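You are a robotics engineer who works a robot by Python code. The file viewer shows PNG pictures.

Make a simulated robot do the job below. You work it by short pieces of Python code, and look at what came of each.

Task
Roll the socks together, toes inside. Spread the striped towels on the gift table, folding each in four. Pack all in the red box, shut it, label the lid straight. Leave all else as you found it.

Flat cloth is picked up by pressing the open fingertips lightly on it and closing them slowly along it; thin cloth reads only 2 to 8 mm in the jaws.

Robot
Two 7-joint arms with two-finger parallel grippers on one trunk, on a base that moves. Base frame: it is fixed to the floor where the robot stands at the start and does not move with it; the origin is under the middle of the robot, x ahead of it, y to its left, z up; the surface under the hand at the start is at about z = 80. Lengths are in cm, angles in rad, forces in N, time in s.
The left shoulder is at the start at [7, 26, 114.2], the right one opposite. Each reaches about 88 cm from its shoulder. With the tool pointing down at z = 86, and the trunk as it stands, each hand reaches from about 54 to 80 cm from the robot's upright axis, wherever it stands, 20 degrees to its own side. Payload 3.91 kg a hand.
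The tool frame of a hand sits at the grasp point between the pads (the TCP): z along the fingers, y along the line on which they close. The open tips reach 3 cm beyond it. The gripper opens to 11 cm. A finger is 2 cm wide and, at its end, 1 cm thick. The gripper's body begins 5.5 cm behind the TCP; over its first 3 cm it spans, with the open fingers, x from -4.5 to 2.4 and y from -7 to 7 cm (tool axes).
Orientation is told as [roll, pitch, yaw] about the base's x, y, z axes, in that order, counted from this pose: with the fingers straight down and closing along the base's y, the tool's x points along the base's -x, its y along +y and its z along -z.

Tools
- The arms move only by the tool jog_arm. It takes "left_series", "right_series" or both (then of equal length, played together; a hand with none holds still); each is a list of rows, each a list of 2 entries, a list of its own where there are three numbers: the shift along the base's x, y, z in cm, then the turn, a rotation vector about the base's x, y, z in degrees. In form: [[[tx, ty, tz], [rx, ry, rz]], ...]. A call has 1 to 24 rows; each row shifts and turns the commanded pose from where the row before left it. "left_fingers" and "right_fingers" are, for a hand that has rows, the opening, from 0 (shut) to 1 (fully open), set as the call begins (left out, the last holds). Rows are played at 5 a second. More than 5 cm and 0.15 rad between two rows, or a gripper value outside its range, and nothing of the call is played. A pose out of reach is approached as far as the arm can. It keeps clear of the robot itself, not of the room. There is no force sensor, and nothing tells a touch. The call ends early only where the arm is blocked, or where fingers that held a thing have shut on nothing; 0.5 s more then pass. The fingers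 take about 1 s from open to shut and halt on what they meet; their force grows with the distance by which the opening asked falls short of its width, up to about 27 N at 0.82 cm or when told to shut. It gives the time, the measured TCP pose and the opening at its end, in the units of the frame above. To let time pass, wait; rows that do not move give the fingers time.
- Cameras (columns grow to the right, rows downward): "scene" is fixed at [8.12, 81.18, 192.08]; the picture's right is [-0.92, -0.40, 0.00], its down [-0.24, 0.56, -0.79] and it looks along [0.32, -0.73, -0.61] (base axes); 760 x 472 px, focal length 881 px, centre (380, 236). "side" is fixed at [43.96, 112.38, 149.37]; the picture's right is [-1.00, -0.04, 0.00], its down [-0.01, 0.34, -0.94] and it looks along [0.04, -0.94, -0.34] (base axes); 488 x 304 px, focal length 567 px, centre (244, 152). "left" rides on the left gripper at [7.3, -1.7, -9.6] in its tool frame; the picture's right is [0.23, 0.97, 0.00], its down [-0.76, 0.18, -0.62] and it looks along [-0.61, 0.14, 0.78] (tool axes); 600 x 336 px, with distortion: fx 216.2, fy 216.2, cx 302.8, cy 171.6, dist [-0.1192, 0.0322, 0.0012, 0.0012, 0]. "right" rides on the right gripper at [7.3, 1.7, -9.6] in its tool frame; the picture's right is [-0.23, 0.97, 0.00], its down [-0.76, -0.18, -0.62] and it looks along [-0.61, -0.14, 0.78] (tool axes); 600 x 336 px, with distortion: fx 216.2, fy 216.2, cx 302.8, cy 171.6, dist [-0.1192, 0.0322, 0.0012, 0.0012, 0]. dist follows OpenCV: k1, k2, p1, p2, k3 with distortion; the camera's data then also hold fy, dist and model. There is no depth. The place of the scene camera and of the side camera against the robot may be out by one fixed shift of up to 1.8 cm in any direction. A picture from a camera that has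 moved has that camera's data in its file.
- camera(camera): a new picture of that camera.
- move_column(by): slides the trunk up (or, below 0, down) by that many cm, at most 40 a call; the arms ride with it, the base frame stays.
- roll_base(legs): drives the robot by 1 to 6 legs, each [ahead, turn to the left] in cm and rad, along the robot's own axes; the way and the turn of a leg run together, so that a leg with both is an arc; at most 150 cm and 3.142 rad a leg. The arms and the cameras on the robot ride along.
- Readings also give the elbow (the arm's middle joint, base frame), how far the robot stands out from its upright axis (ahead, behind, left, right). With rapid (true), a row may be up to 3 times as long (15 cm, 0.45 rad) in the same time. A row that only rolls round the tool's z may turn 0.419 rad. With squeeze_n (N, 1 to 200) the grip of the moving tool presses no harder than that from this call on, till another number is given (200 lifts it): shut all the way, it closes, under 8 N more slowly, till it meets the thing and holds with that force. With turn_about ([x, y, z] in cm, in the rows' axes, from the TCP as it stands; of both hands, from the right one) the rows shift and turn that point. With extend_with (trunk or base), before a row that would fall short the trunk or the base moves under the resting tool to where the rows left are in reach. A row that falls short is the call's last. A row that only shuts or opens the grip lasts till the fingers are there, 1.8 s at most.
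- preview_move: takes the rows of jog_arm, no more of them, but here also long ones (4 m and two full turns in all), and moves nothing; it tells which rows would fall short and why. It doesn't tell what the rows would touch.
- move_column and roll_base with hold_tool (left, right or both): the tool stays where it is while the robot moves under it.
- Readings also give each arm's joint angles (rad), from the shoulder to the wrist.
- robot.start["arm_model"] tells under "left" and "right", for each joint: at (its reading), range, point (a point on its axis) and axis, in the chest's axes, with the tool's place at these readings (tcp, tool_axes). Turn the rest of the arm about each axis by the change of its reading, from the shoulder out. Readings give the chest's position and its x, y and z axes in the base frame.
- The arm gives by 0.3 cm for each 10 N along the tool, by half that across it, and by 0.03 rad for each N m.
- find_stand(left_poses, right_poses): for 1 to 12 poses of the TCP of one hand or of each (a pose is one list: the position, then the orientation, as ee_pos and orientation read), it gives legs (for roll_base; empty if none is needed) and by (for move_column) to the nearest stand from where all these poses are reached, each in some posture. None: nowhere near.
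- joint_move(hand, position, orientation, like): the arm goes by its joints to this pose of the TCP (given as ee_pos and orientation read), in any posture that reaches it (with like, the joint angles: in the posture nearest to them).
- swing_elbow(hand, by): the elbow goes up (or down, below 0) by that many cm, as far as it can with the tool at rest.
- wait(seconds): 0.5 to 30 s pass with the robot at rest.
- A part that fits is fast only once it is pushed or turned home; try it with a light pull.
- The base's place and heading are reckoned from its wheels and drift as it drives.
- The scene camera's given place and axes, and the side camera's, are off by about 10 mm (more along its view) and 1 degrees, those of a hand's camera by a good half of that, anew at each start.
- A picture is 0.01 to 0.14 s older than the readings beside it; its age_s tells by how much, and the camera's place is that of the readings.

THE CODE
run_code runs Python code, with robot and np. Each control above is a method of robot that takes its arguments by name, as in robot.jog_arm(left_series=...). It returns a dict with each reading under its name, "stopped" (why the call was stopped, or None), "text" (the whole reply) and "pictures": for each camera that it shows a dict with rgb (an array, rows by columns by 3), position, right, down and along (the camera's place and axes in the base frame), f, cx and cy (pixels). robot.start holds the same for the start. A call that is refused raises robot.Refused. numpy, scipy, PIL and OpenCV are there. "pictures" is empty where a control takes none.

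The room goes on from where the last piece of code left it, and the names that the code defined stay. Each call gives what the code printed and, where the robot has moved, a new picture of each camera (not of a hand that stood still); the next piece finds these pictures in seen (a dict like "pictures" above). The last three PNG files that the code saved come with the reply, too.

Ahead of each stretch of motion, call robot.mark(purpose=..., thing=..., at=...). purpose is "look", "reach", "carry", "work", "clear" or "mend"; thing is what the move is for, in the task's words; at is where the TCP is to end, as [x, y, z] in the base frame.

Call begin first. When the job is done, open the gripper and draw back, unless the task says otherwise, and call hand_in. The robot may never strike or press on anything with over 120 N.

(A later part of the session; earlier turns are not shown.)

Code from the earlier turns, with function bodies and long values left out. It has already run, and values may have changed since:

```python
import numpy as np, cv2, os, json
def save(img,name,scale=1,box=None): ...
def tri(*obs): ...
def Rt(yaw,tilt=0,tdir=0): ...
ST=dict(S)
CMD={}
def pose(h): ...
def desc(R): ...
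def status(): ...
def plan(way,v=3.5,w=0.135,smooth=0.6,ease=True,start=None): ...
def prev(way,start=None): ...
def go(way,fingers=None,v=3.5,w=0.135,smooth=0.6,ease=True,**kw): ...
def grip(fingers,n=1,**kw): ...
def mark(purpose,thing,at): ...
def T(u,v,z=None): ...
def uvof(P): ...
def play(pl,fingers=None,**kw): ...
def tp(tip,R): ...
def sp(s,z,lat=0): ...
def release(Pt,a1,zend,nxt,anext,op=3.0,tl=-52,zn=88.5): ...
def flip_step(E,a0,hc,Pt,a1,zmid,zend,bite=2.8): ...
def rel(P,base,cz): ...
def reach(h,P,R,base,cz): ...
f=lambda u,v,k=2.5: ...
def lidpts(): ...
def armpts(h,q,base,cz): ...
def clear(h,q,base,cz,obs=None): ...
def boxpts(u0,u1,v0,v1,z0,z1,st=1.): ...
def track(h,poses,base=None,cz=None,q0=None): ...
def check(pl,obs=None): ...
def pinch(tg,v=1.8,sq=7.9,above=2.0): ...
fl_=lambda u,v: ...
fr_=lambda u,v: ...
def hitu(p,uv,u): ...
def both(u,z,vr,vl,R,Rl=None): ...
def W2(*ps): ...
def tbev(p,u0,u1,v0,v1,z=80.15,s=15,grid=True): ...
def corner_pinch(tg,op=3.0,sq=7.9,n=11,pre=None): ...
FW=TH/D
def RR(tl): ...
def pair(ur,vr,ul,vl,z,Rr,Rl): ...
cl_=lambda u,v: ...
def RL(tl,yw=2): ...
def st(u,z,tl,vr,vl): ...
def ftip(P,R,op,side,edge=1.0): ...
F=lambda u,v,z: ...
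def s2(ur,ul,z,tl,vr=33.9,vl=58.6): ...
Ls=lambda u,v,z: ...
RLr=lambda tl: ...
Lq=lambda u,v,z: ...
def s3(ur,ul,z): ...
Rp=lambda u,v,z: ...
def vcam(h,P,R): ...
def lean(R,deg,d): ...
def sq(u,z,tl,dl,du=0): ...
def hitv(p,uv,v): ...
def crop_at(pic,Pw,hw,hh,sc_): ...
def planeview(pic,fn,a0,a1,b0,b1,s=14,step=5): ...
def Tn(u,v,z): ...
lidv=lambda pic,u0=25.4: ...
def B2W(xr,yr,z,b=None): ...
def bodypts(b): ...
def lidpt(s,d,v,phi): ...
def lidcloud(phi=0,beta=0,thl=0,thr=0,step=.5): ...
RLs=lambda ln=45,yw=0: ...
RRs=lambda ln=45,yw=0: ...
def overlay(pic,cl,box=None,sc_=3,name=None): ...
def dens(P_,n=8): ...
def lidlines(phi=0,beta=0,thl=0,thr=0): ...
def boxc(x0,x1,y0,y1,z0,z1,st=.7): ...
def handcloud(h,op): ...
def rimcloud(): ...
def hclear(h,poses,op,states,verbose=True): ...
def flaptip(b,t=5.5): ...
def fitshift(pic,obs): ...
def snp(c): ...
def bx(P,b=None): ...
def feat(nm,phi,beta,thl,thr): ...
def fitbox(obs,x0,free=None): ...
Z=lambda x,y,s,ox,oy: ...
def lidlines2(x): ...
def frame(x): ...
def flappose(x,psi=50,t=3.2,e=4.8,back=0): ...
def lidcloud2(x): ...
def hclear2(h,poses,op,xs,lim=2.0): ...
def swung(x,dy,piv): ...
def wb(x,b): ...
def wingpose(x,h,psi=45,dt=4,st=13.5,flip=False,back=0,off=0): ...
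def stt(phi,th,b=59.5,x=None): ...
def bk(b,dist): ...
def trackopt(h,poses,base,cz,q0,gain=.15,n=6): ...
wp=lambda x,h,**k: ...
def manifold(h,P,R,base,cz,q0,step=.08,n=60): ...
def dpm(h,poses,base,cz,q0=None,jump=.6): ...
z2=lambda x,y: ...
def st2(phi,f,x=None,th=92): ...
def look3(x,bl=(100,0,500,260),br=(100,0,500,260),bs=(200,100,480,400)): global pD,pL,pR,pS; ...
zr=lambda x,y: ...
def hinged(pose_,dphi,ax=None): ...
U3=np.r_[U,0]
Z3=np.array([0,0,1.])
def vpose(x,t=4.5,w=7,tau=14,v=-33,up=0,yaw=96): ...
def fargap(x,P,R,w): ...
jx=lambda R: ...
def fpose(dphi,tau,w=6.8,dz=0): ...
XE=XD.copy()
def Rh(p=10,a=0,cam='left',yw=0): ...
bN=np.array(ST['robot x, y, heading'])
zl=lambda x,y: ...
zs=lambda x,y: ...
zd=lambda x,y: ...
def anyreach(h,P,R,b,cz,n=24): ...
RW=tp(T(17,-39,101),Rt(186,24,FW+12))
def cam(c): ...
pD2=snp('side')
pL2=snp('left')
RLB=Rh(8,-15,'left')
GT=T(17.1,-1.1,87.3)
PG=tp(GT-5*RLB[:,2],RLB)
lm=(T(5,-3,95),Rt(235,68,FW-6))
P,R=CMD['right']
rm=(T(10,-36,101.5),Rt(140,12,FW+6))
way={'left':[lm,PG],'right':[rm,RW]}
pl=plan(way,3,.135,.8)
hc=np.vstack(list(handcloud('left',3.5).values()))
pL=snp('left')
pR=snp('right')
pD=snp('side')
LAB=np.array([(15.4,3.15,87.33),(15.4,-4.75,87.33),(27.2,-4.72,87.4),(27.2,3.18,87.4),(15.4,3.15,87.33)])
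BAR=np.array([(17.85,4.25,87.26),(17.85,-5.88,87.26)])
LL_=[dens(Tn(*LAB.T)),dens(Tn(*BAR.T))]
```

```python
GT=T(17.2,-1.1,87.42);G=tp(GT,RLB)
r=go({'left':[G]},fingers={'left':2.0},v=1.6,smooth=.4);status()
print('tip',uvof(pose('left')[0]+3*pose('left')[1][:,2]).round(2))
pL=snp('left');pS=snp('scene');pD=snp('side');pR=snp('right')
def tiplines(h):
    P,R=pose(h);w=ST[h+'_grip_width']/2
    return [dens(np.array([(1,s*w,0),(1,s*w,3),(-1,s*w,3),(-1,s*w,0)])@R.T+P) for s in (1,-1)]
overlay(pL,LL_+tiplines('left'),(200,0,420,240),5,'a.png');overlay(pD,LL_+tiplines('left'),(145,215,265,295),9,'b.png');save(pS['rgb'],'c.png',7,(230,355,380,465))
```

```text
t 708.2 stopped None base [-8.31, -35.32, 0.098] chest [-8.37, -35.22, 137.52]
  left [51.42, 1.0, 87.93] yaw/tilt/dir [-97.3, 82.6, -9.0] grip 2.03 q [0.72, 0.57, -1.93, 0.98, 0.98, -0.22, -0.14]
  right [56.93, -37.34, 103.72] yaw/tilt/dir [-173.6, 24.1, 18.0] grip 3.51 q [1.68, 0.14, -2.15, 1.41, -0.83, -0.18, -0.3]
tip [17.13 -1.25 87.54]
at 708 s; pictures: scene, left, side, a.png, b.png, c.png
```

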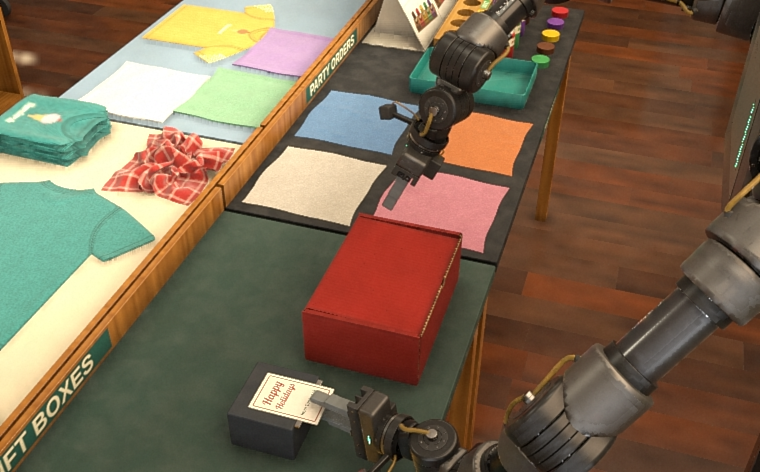

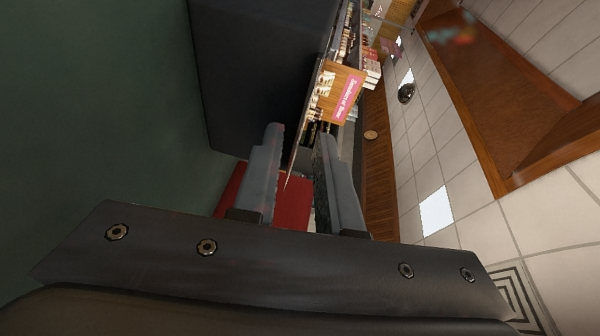

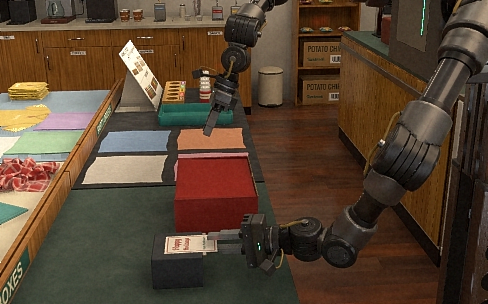

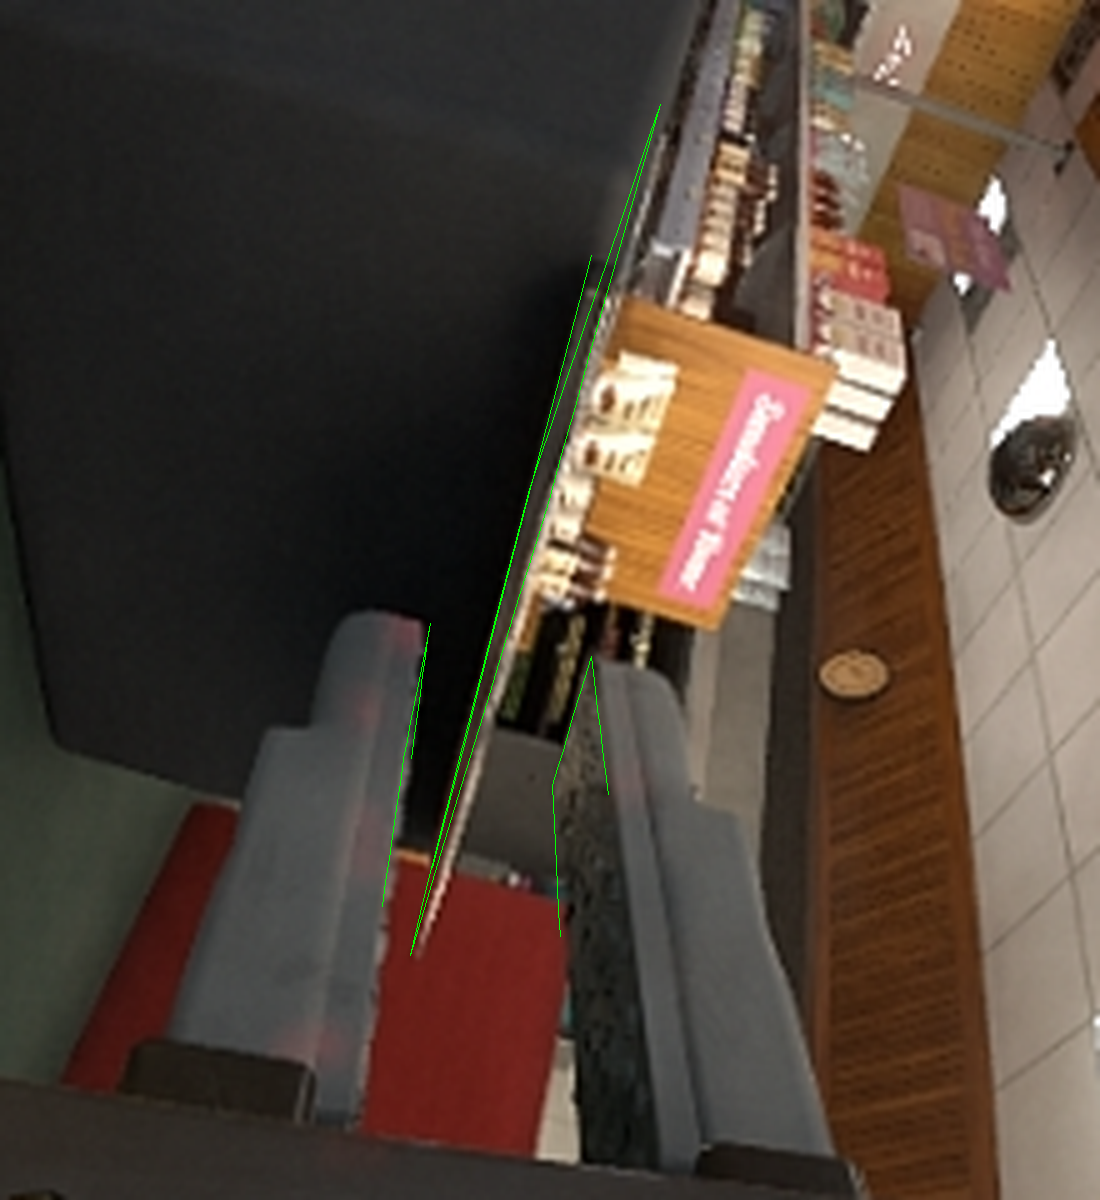

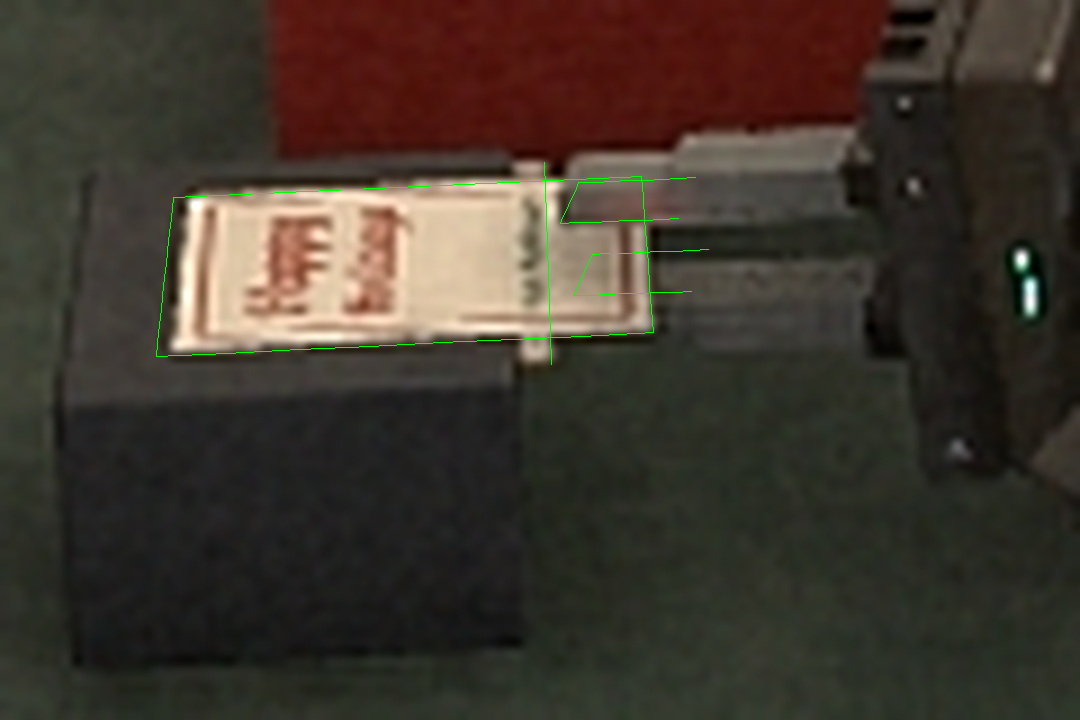

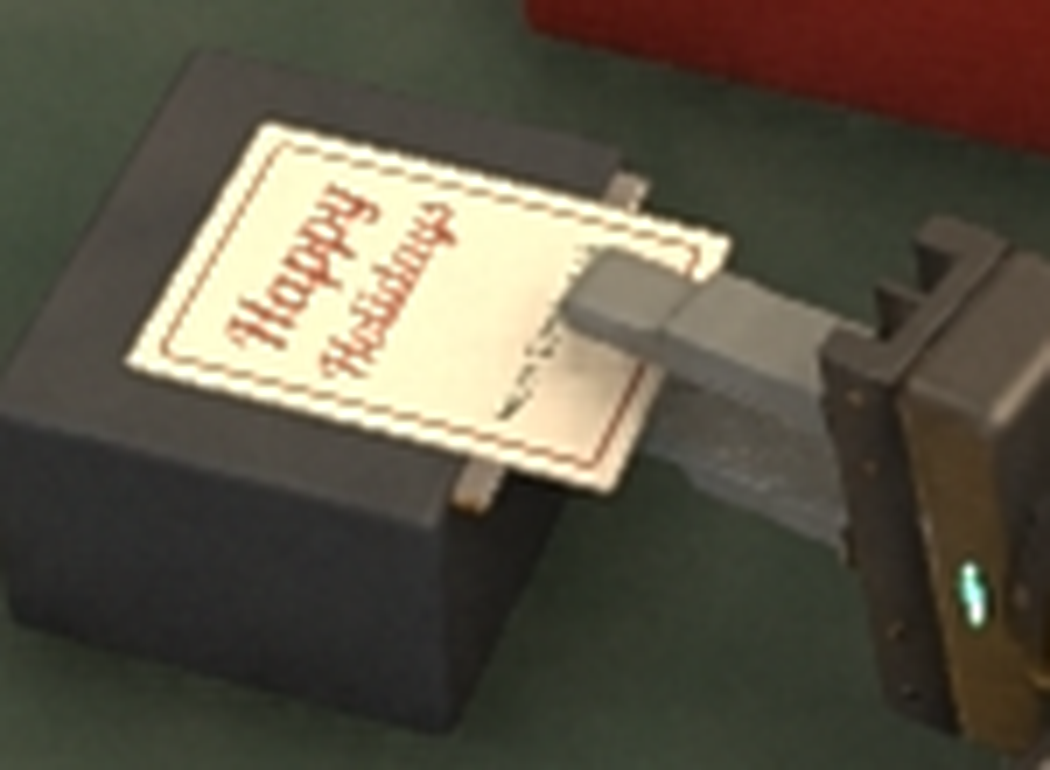

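```python
r=grip({'left':0},1,squeeze_n=20);status()
def lookL(lines,bs=(230,355,380,465),bd=(145,215,265,295)):
    global pL,pR,pS,pD
    pL=snp('left');pS=snp('scene');pD=snp('side');pR=snp('right')
    overlay(pL,lines,(200,0,420,240),4.5,'a.png');overlay(pD,lines,bd,9,'b.png');overlay(pS,lines,bs,7,'c.png')
lookL(LL_)
```

```text
t 713.4 stopped None base [-8.31, -35.32, 0.098] chest [-8.47, -35.25, 137.52]
  left [51.36, 0.95, 88.15] yaw/tilt/dir [-97.1, 83.0, -9.0] grip 0.03 q [0.72, 0.57, -1.93, 0.98, 0.98, -0.21, -0.14]
  right [56.87, -37.36, 103.77] yaw/tilt/dir [-173.6, 24.3, 18.0] grip 3.51 q [1.68, 0.14, -2.15, 1.41, -0.83, -0.18, -0.3]
at 713 s; pictures: scene, left, side, a.png, b.png, c.png
```

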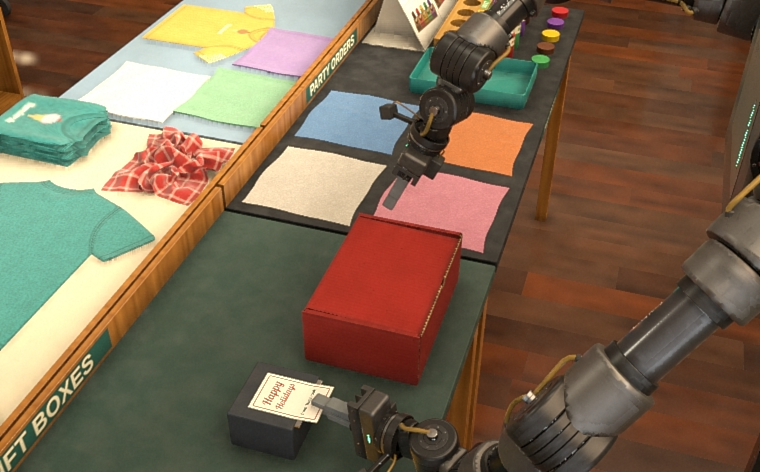

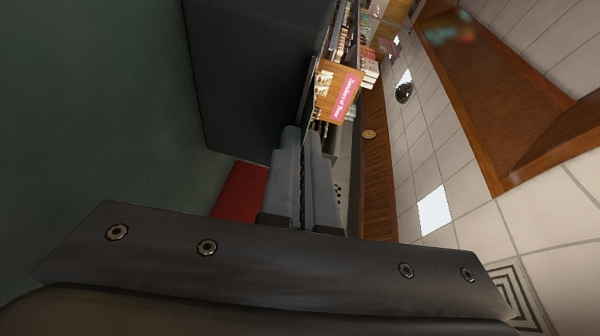

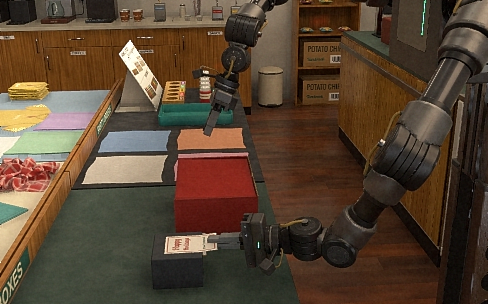

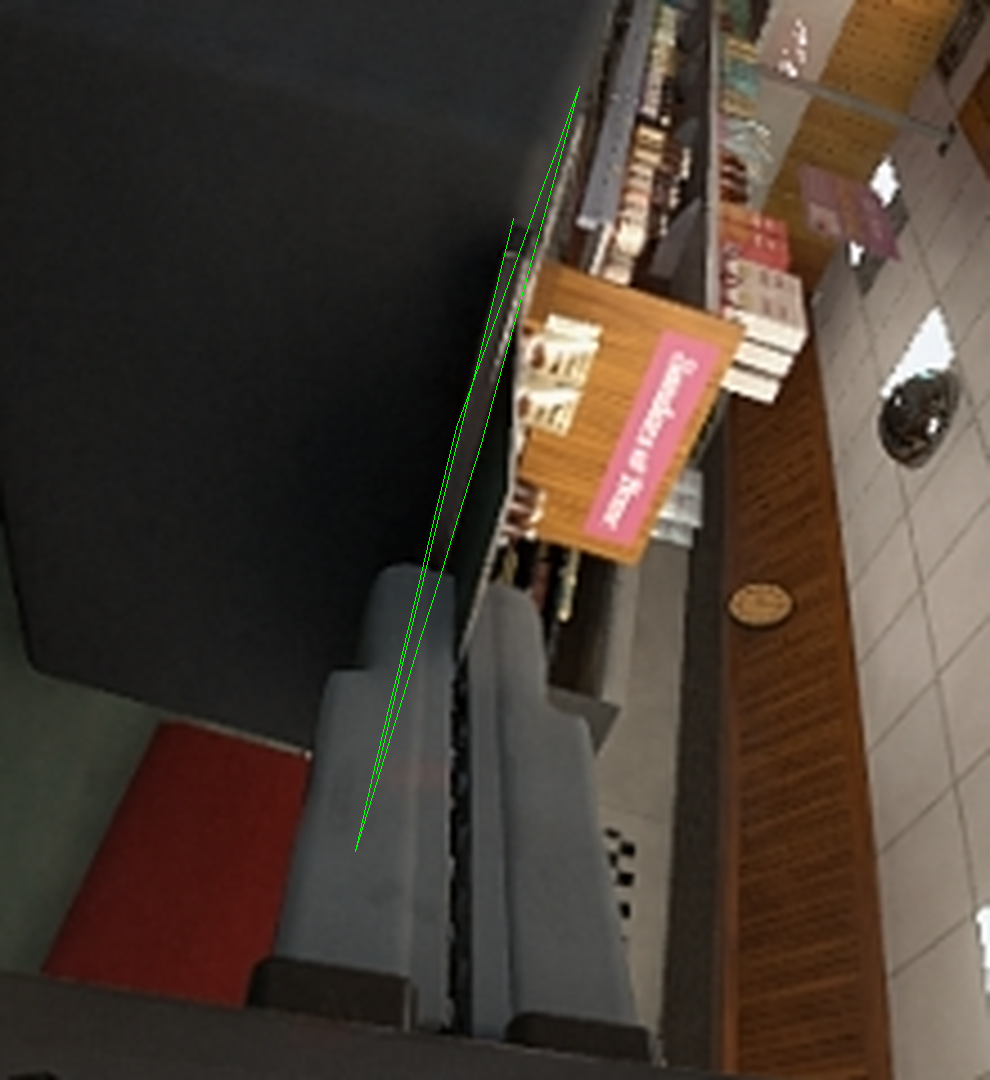

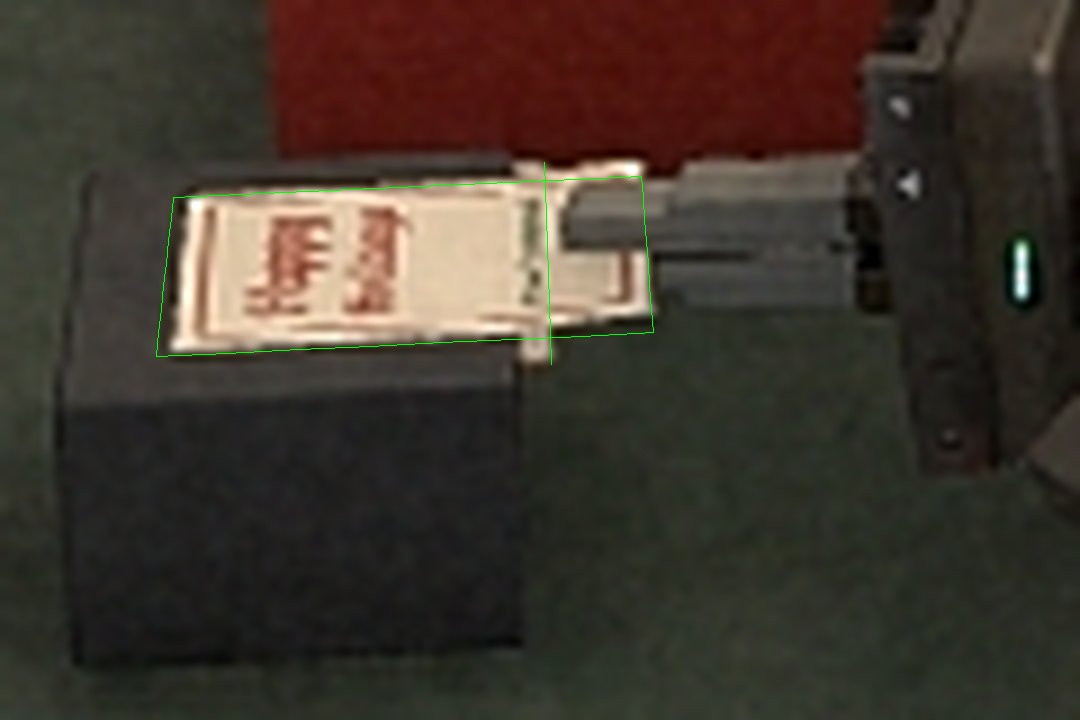

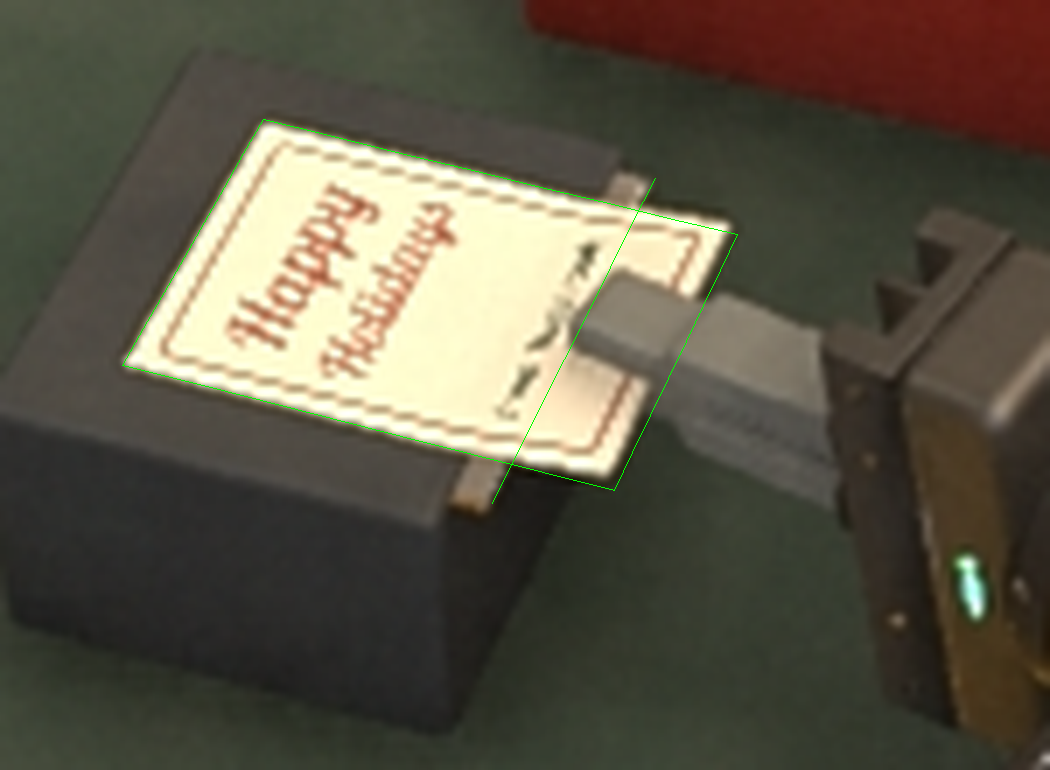

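```python
mark('carry','label',tp(T(10.8,-31,92.8),RLB)[0])
def peel(h,p): return tp(GT+h*Z3+.315*h*U3,Rh(p,-15,'left'))
r=go({'left':[peel(2.8,14)]},fingers={'left':0},v=.9,smooth=.4);status()
print('cmd',CMD['left'][0].round(2))
lookL(LL_,bs=(230,340,380,465),bd=(145,205,265,295))
```

```text
t 714.9 stopped None base [-8.31, -35.32, 0.098] chest [-8.36, -35.22, 137.56]
  left [52.39, 1.07, 91.01] yaw/tilt/dir [-96.3, 76.9, -9.0] grip 0.03 q [0.86, 0.67, -1.98, 1.23, 0.83, -0.32, -0.15]
  right [56.94, -37.34, 103.71] yaw/tilt/dir [-173.6, 24.1, 18.0] grip 3.51 q [1.67, 0.14, -2.15, 1.41, -0.82, -0.18, -0.3]
cmd [52.41  1.27 90.92]
at 715 s; pictures: scene, left, side, a.png, b.png, c.png
```

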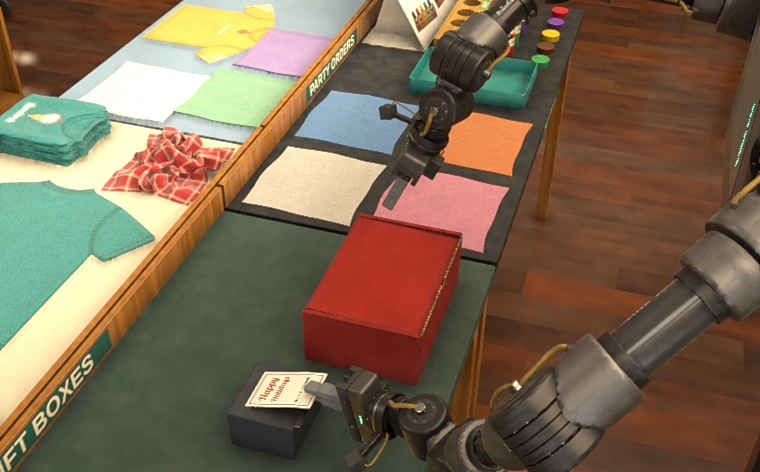

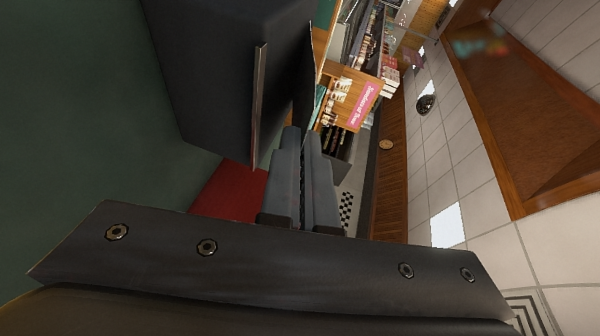

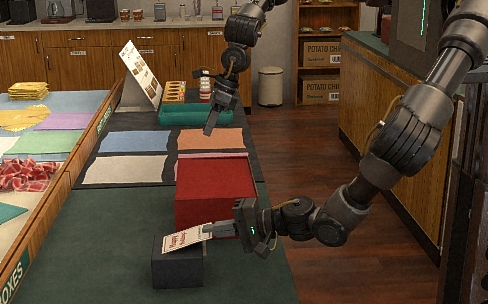

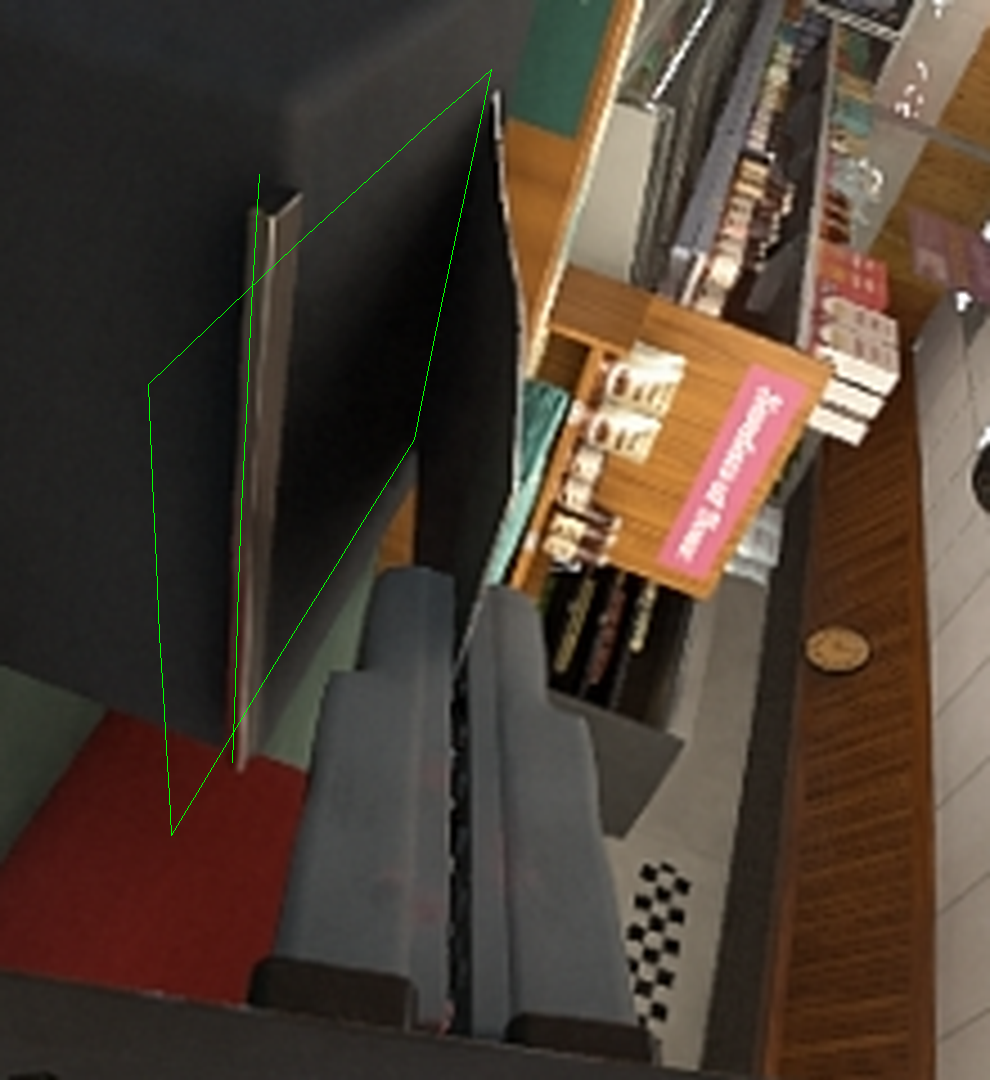

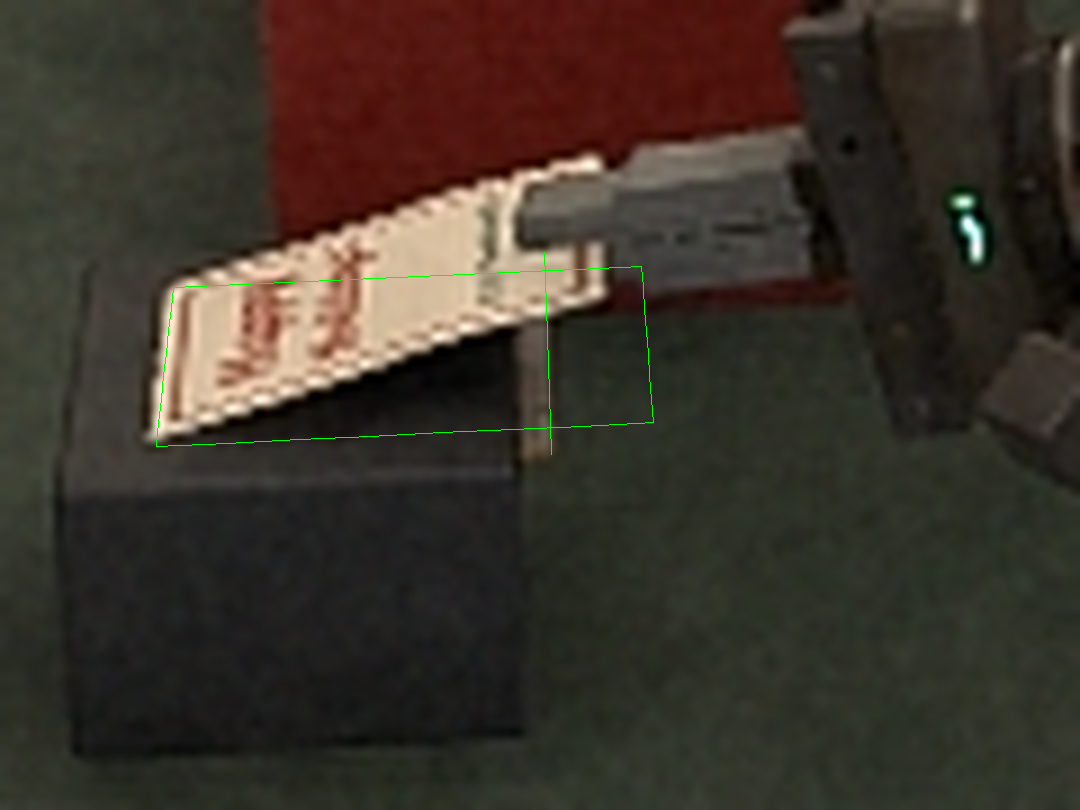

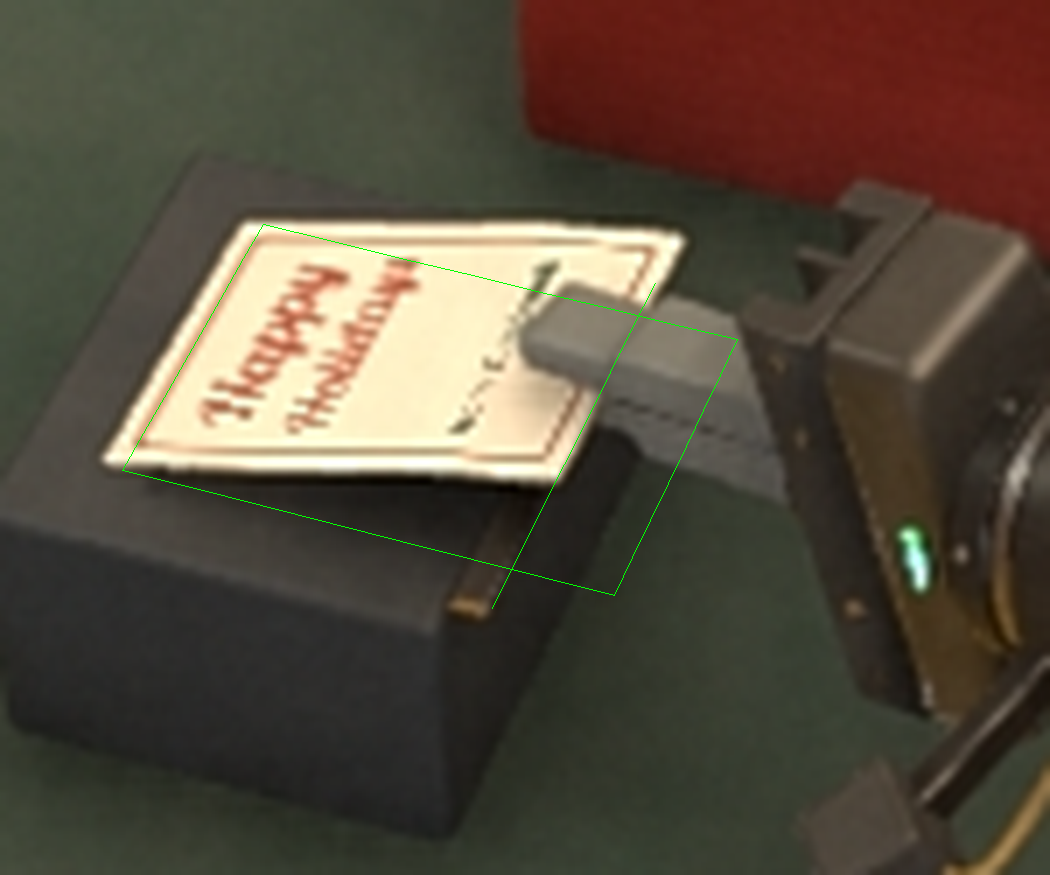

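```python
RC=Rh(6,-15,'left')
way={'left':[tp(T(17,-2.5,94.5),Rh(10,-15,'left')),tp(T(11.3,-11,97.3),RC),tp(T(10.8,-24,97),RC),tp(T(10.8,-31.4,95.2),RC)]}
t=prev(way)
pl=plan(way,[2,3,3.2,2.5],.1,.8)
hclear2('left',pl['left'],.1,XE,3)
if 'every row' in t:
    r=play(pl,{'left':0});status()
    pL=snp('left');pS=snp('scene');pD=snp('side');pR=snp('right')
    BL_=lidlines2(XE)[:1]+lidlines2(XE)[-1:]
    overlay(pR,BL_,(120,10,420,250),4,'a.png');overlay(pD,BL_,(160,120,300,245),8,'b.png');overlay(pS,BL_,(290,195,490,395),5.5,'c.png')
```

```text
preview: every row is in reach
left {'f+/disp': (1.8, 0), 'f-/lid': (2.7, 14), 'f-/box': (2.8, 14), 'f-/disp': (0.8, 0), 'body/lid': (2.3, 13), 'body/flap': (2.2, 13), 'body/box': (2.0, 14)}
t 718.3 stopped None base [-8.31, -35.32, 0.098] chest [-8.4, -35.2, 137.6]
  left [48.16, -29.85, 95.63] yaw/tilt/dir [-97.9, 84.6, -9.0] grip 0.03 q [0.68, 0.14, -1.85, 1.31, 1.2, -0.61, -0.85]
  right [56.91, -37.29, 103.77] yaw/tilt/dir [-173.6, 24.1, 18.0] grip 3.51 q [1.67, 0.14, -2.15, 1.41, -0.82, -0.18, -0.3]
at 718 s; pictures: scene, left, side, a.png, b.png, c.png
```

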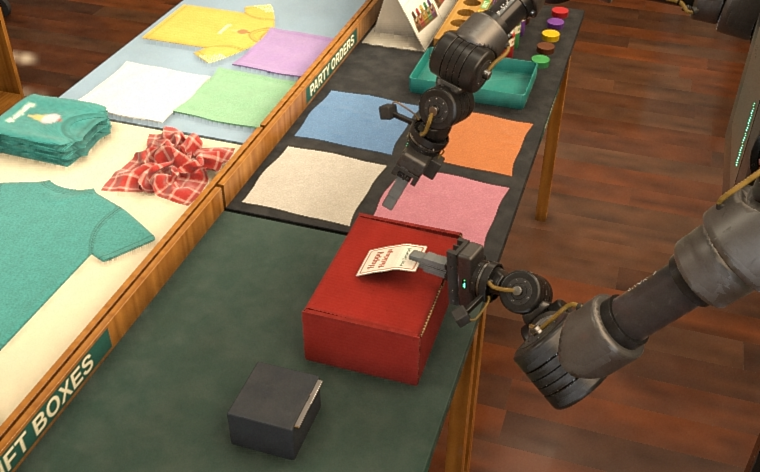

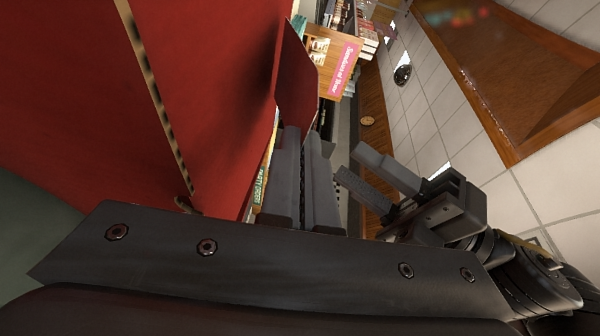

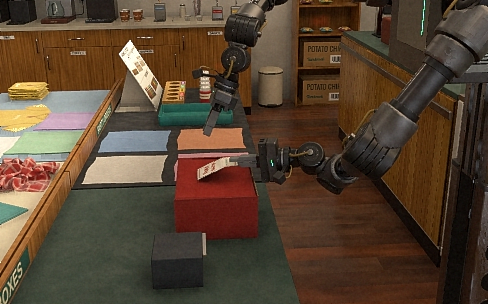

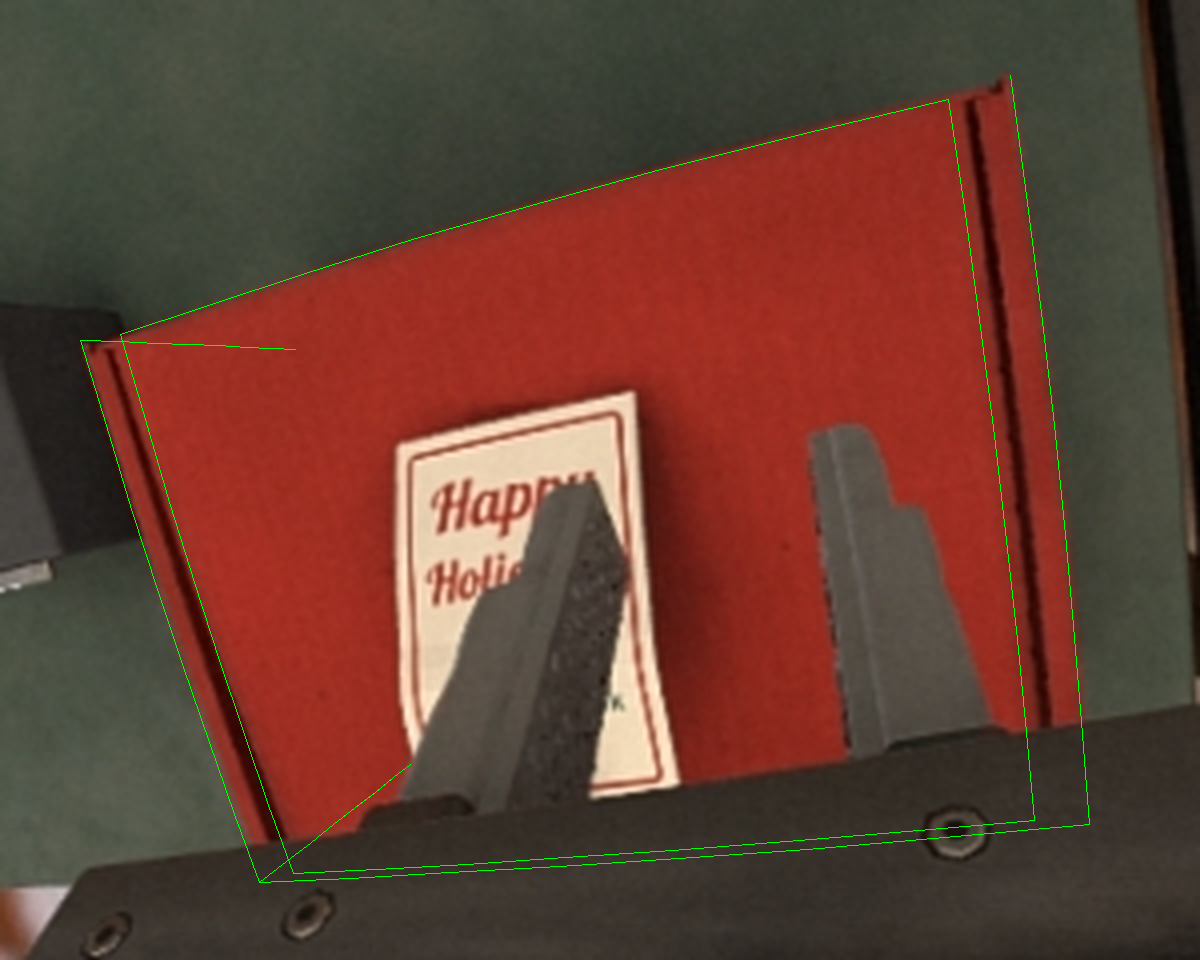

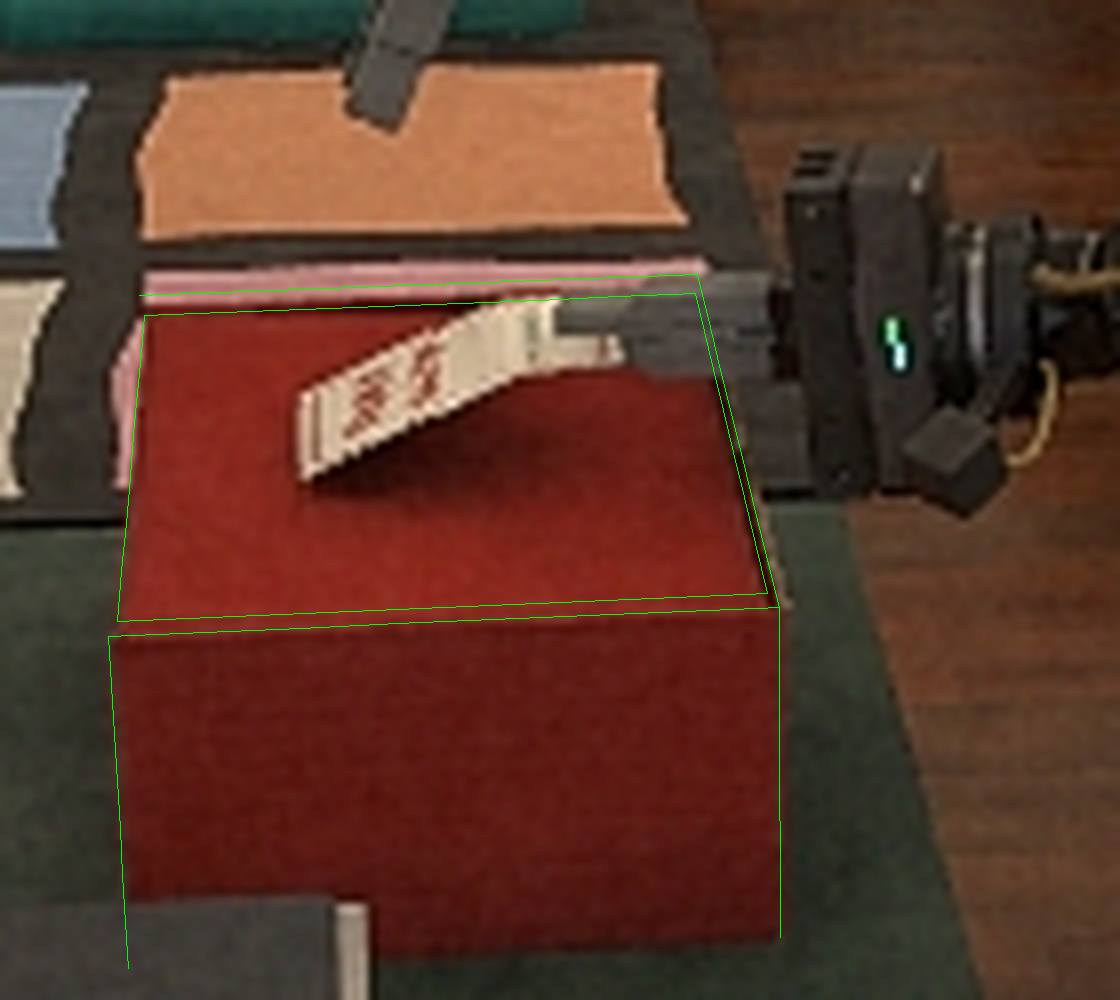

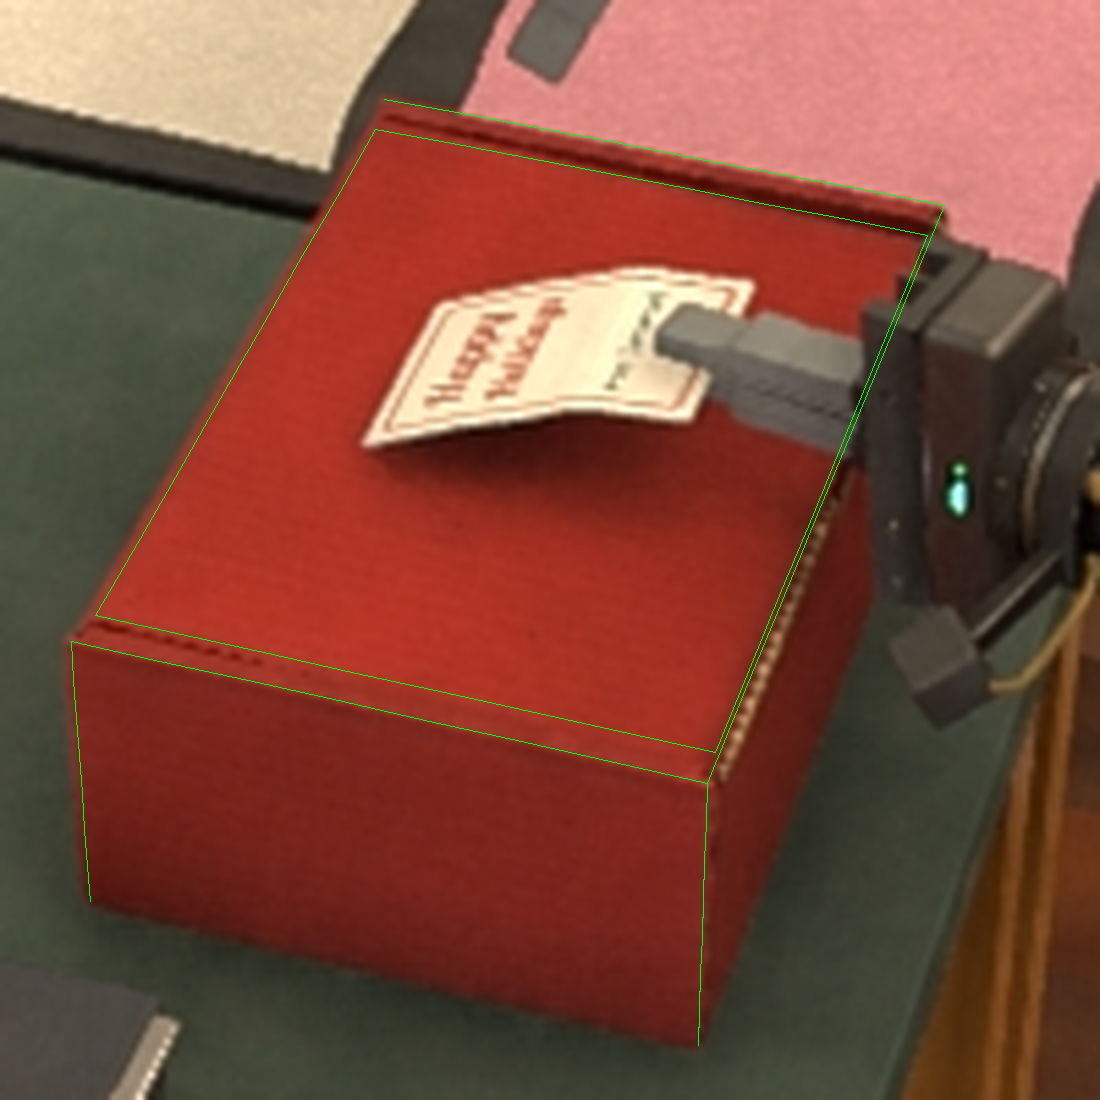

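```python
def subcorner(pic,box,name,s=10): save(pic['rgb'],name,s,box)
za=lambda x,y:(120+x/4-.5,10+y/4-.5);zb=lambda x,y:(160+x/8-.5,120+y/8-.5);zc=lambda x,y:(290+x/5.5-.5,195+y/5.5-.5)
for nm,ob in (('BL',[(pR,za(397,443)),(pD,zb(299,484)),(pS,zc(360,447)),(pL,(286,17))]),('BR',[(pR,za(635,390)),(pD,zb(298,396)),(pS,zc(441,300))]),('FR',[(pR,za(681,784)),(pS,zc(757,282))]),('FL',[(pD,zb(626,361)),(pS,zc(694,423))])):
    X_,e=tri(*ob);print(nm,uvof(X_).round(2),e)
save(tbev(pR,2,28,-49,-13,91.3,30),'a.png');save(tbev(pS,2,28,-49,-13,91.3,30),'b.png');save(pL['rgb'],'c.png',7,(220,0,360,140))
```

```text
BL [ 19.5  -27.35  91.78] [0.12 0.28 0.16 0.35]
BR [ 19.45 -35.14  91.69] [0.08 0.17 0.19]
FR [  8.78 -35.21  95.13] [0.2 0.2]
FL [  8.6  -27.72  95.2 ] [0. 0.]
at 718 s; pictures: a.png, b.png, c.png
```

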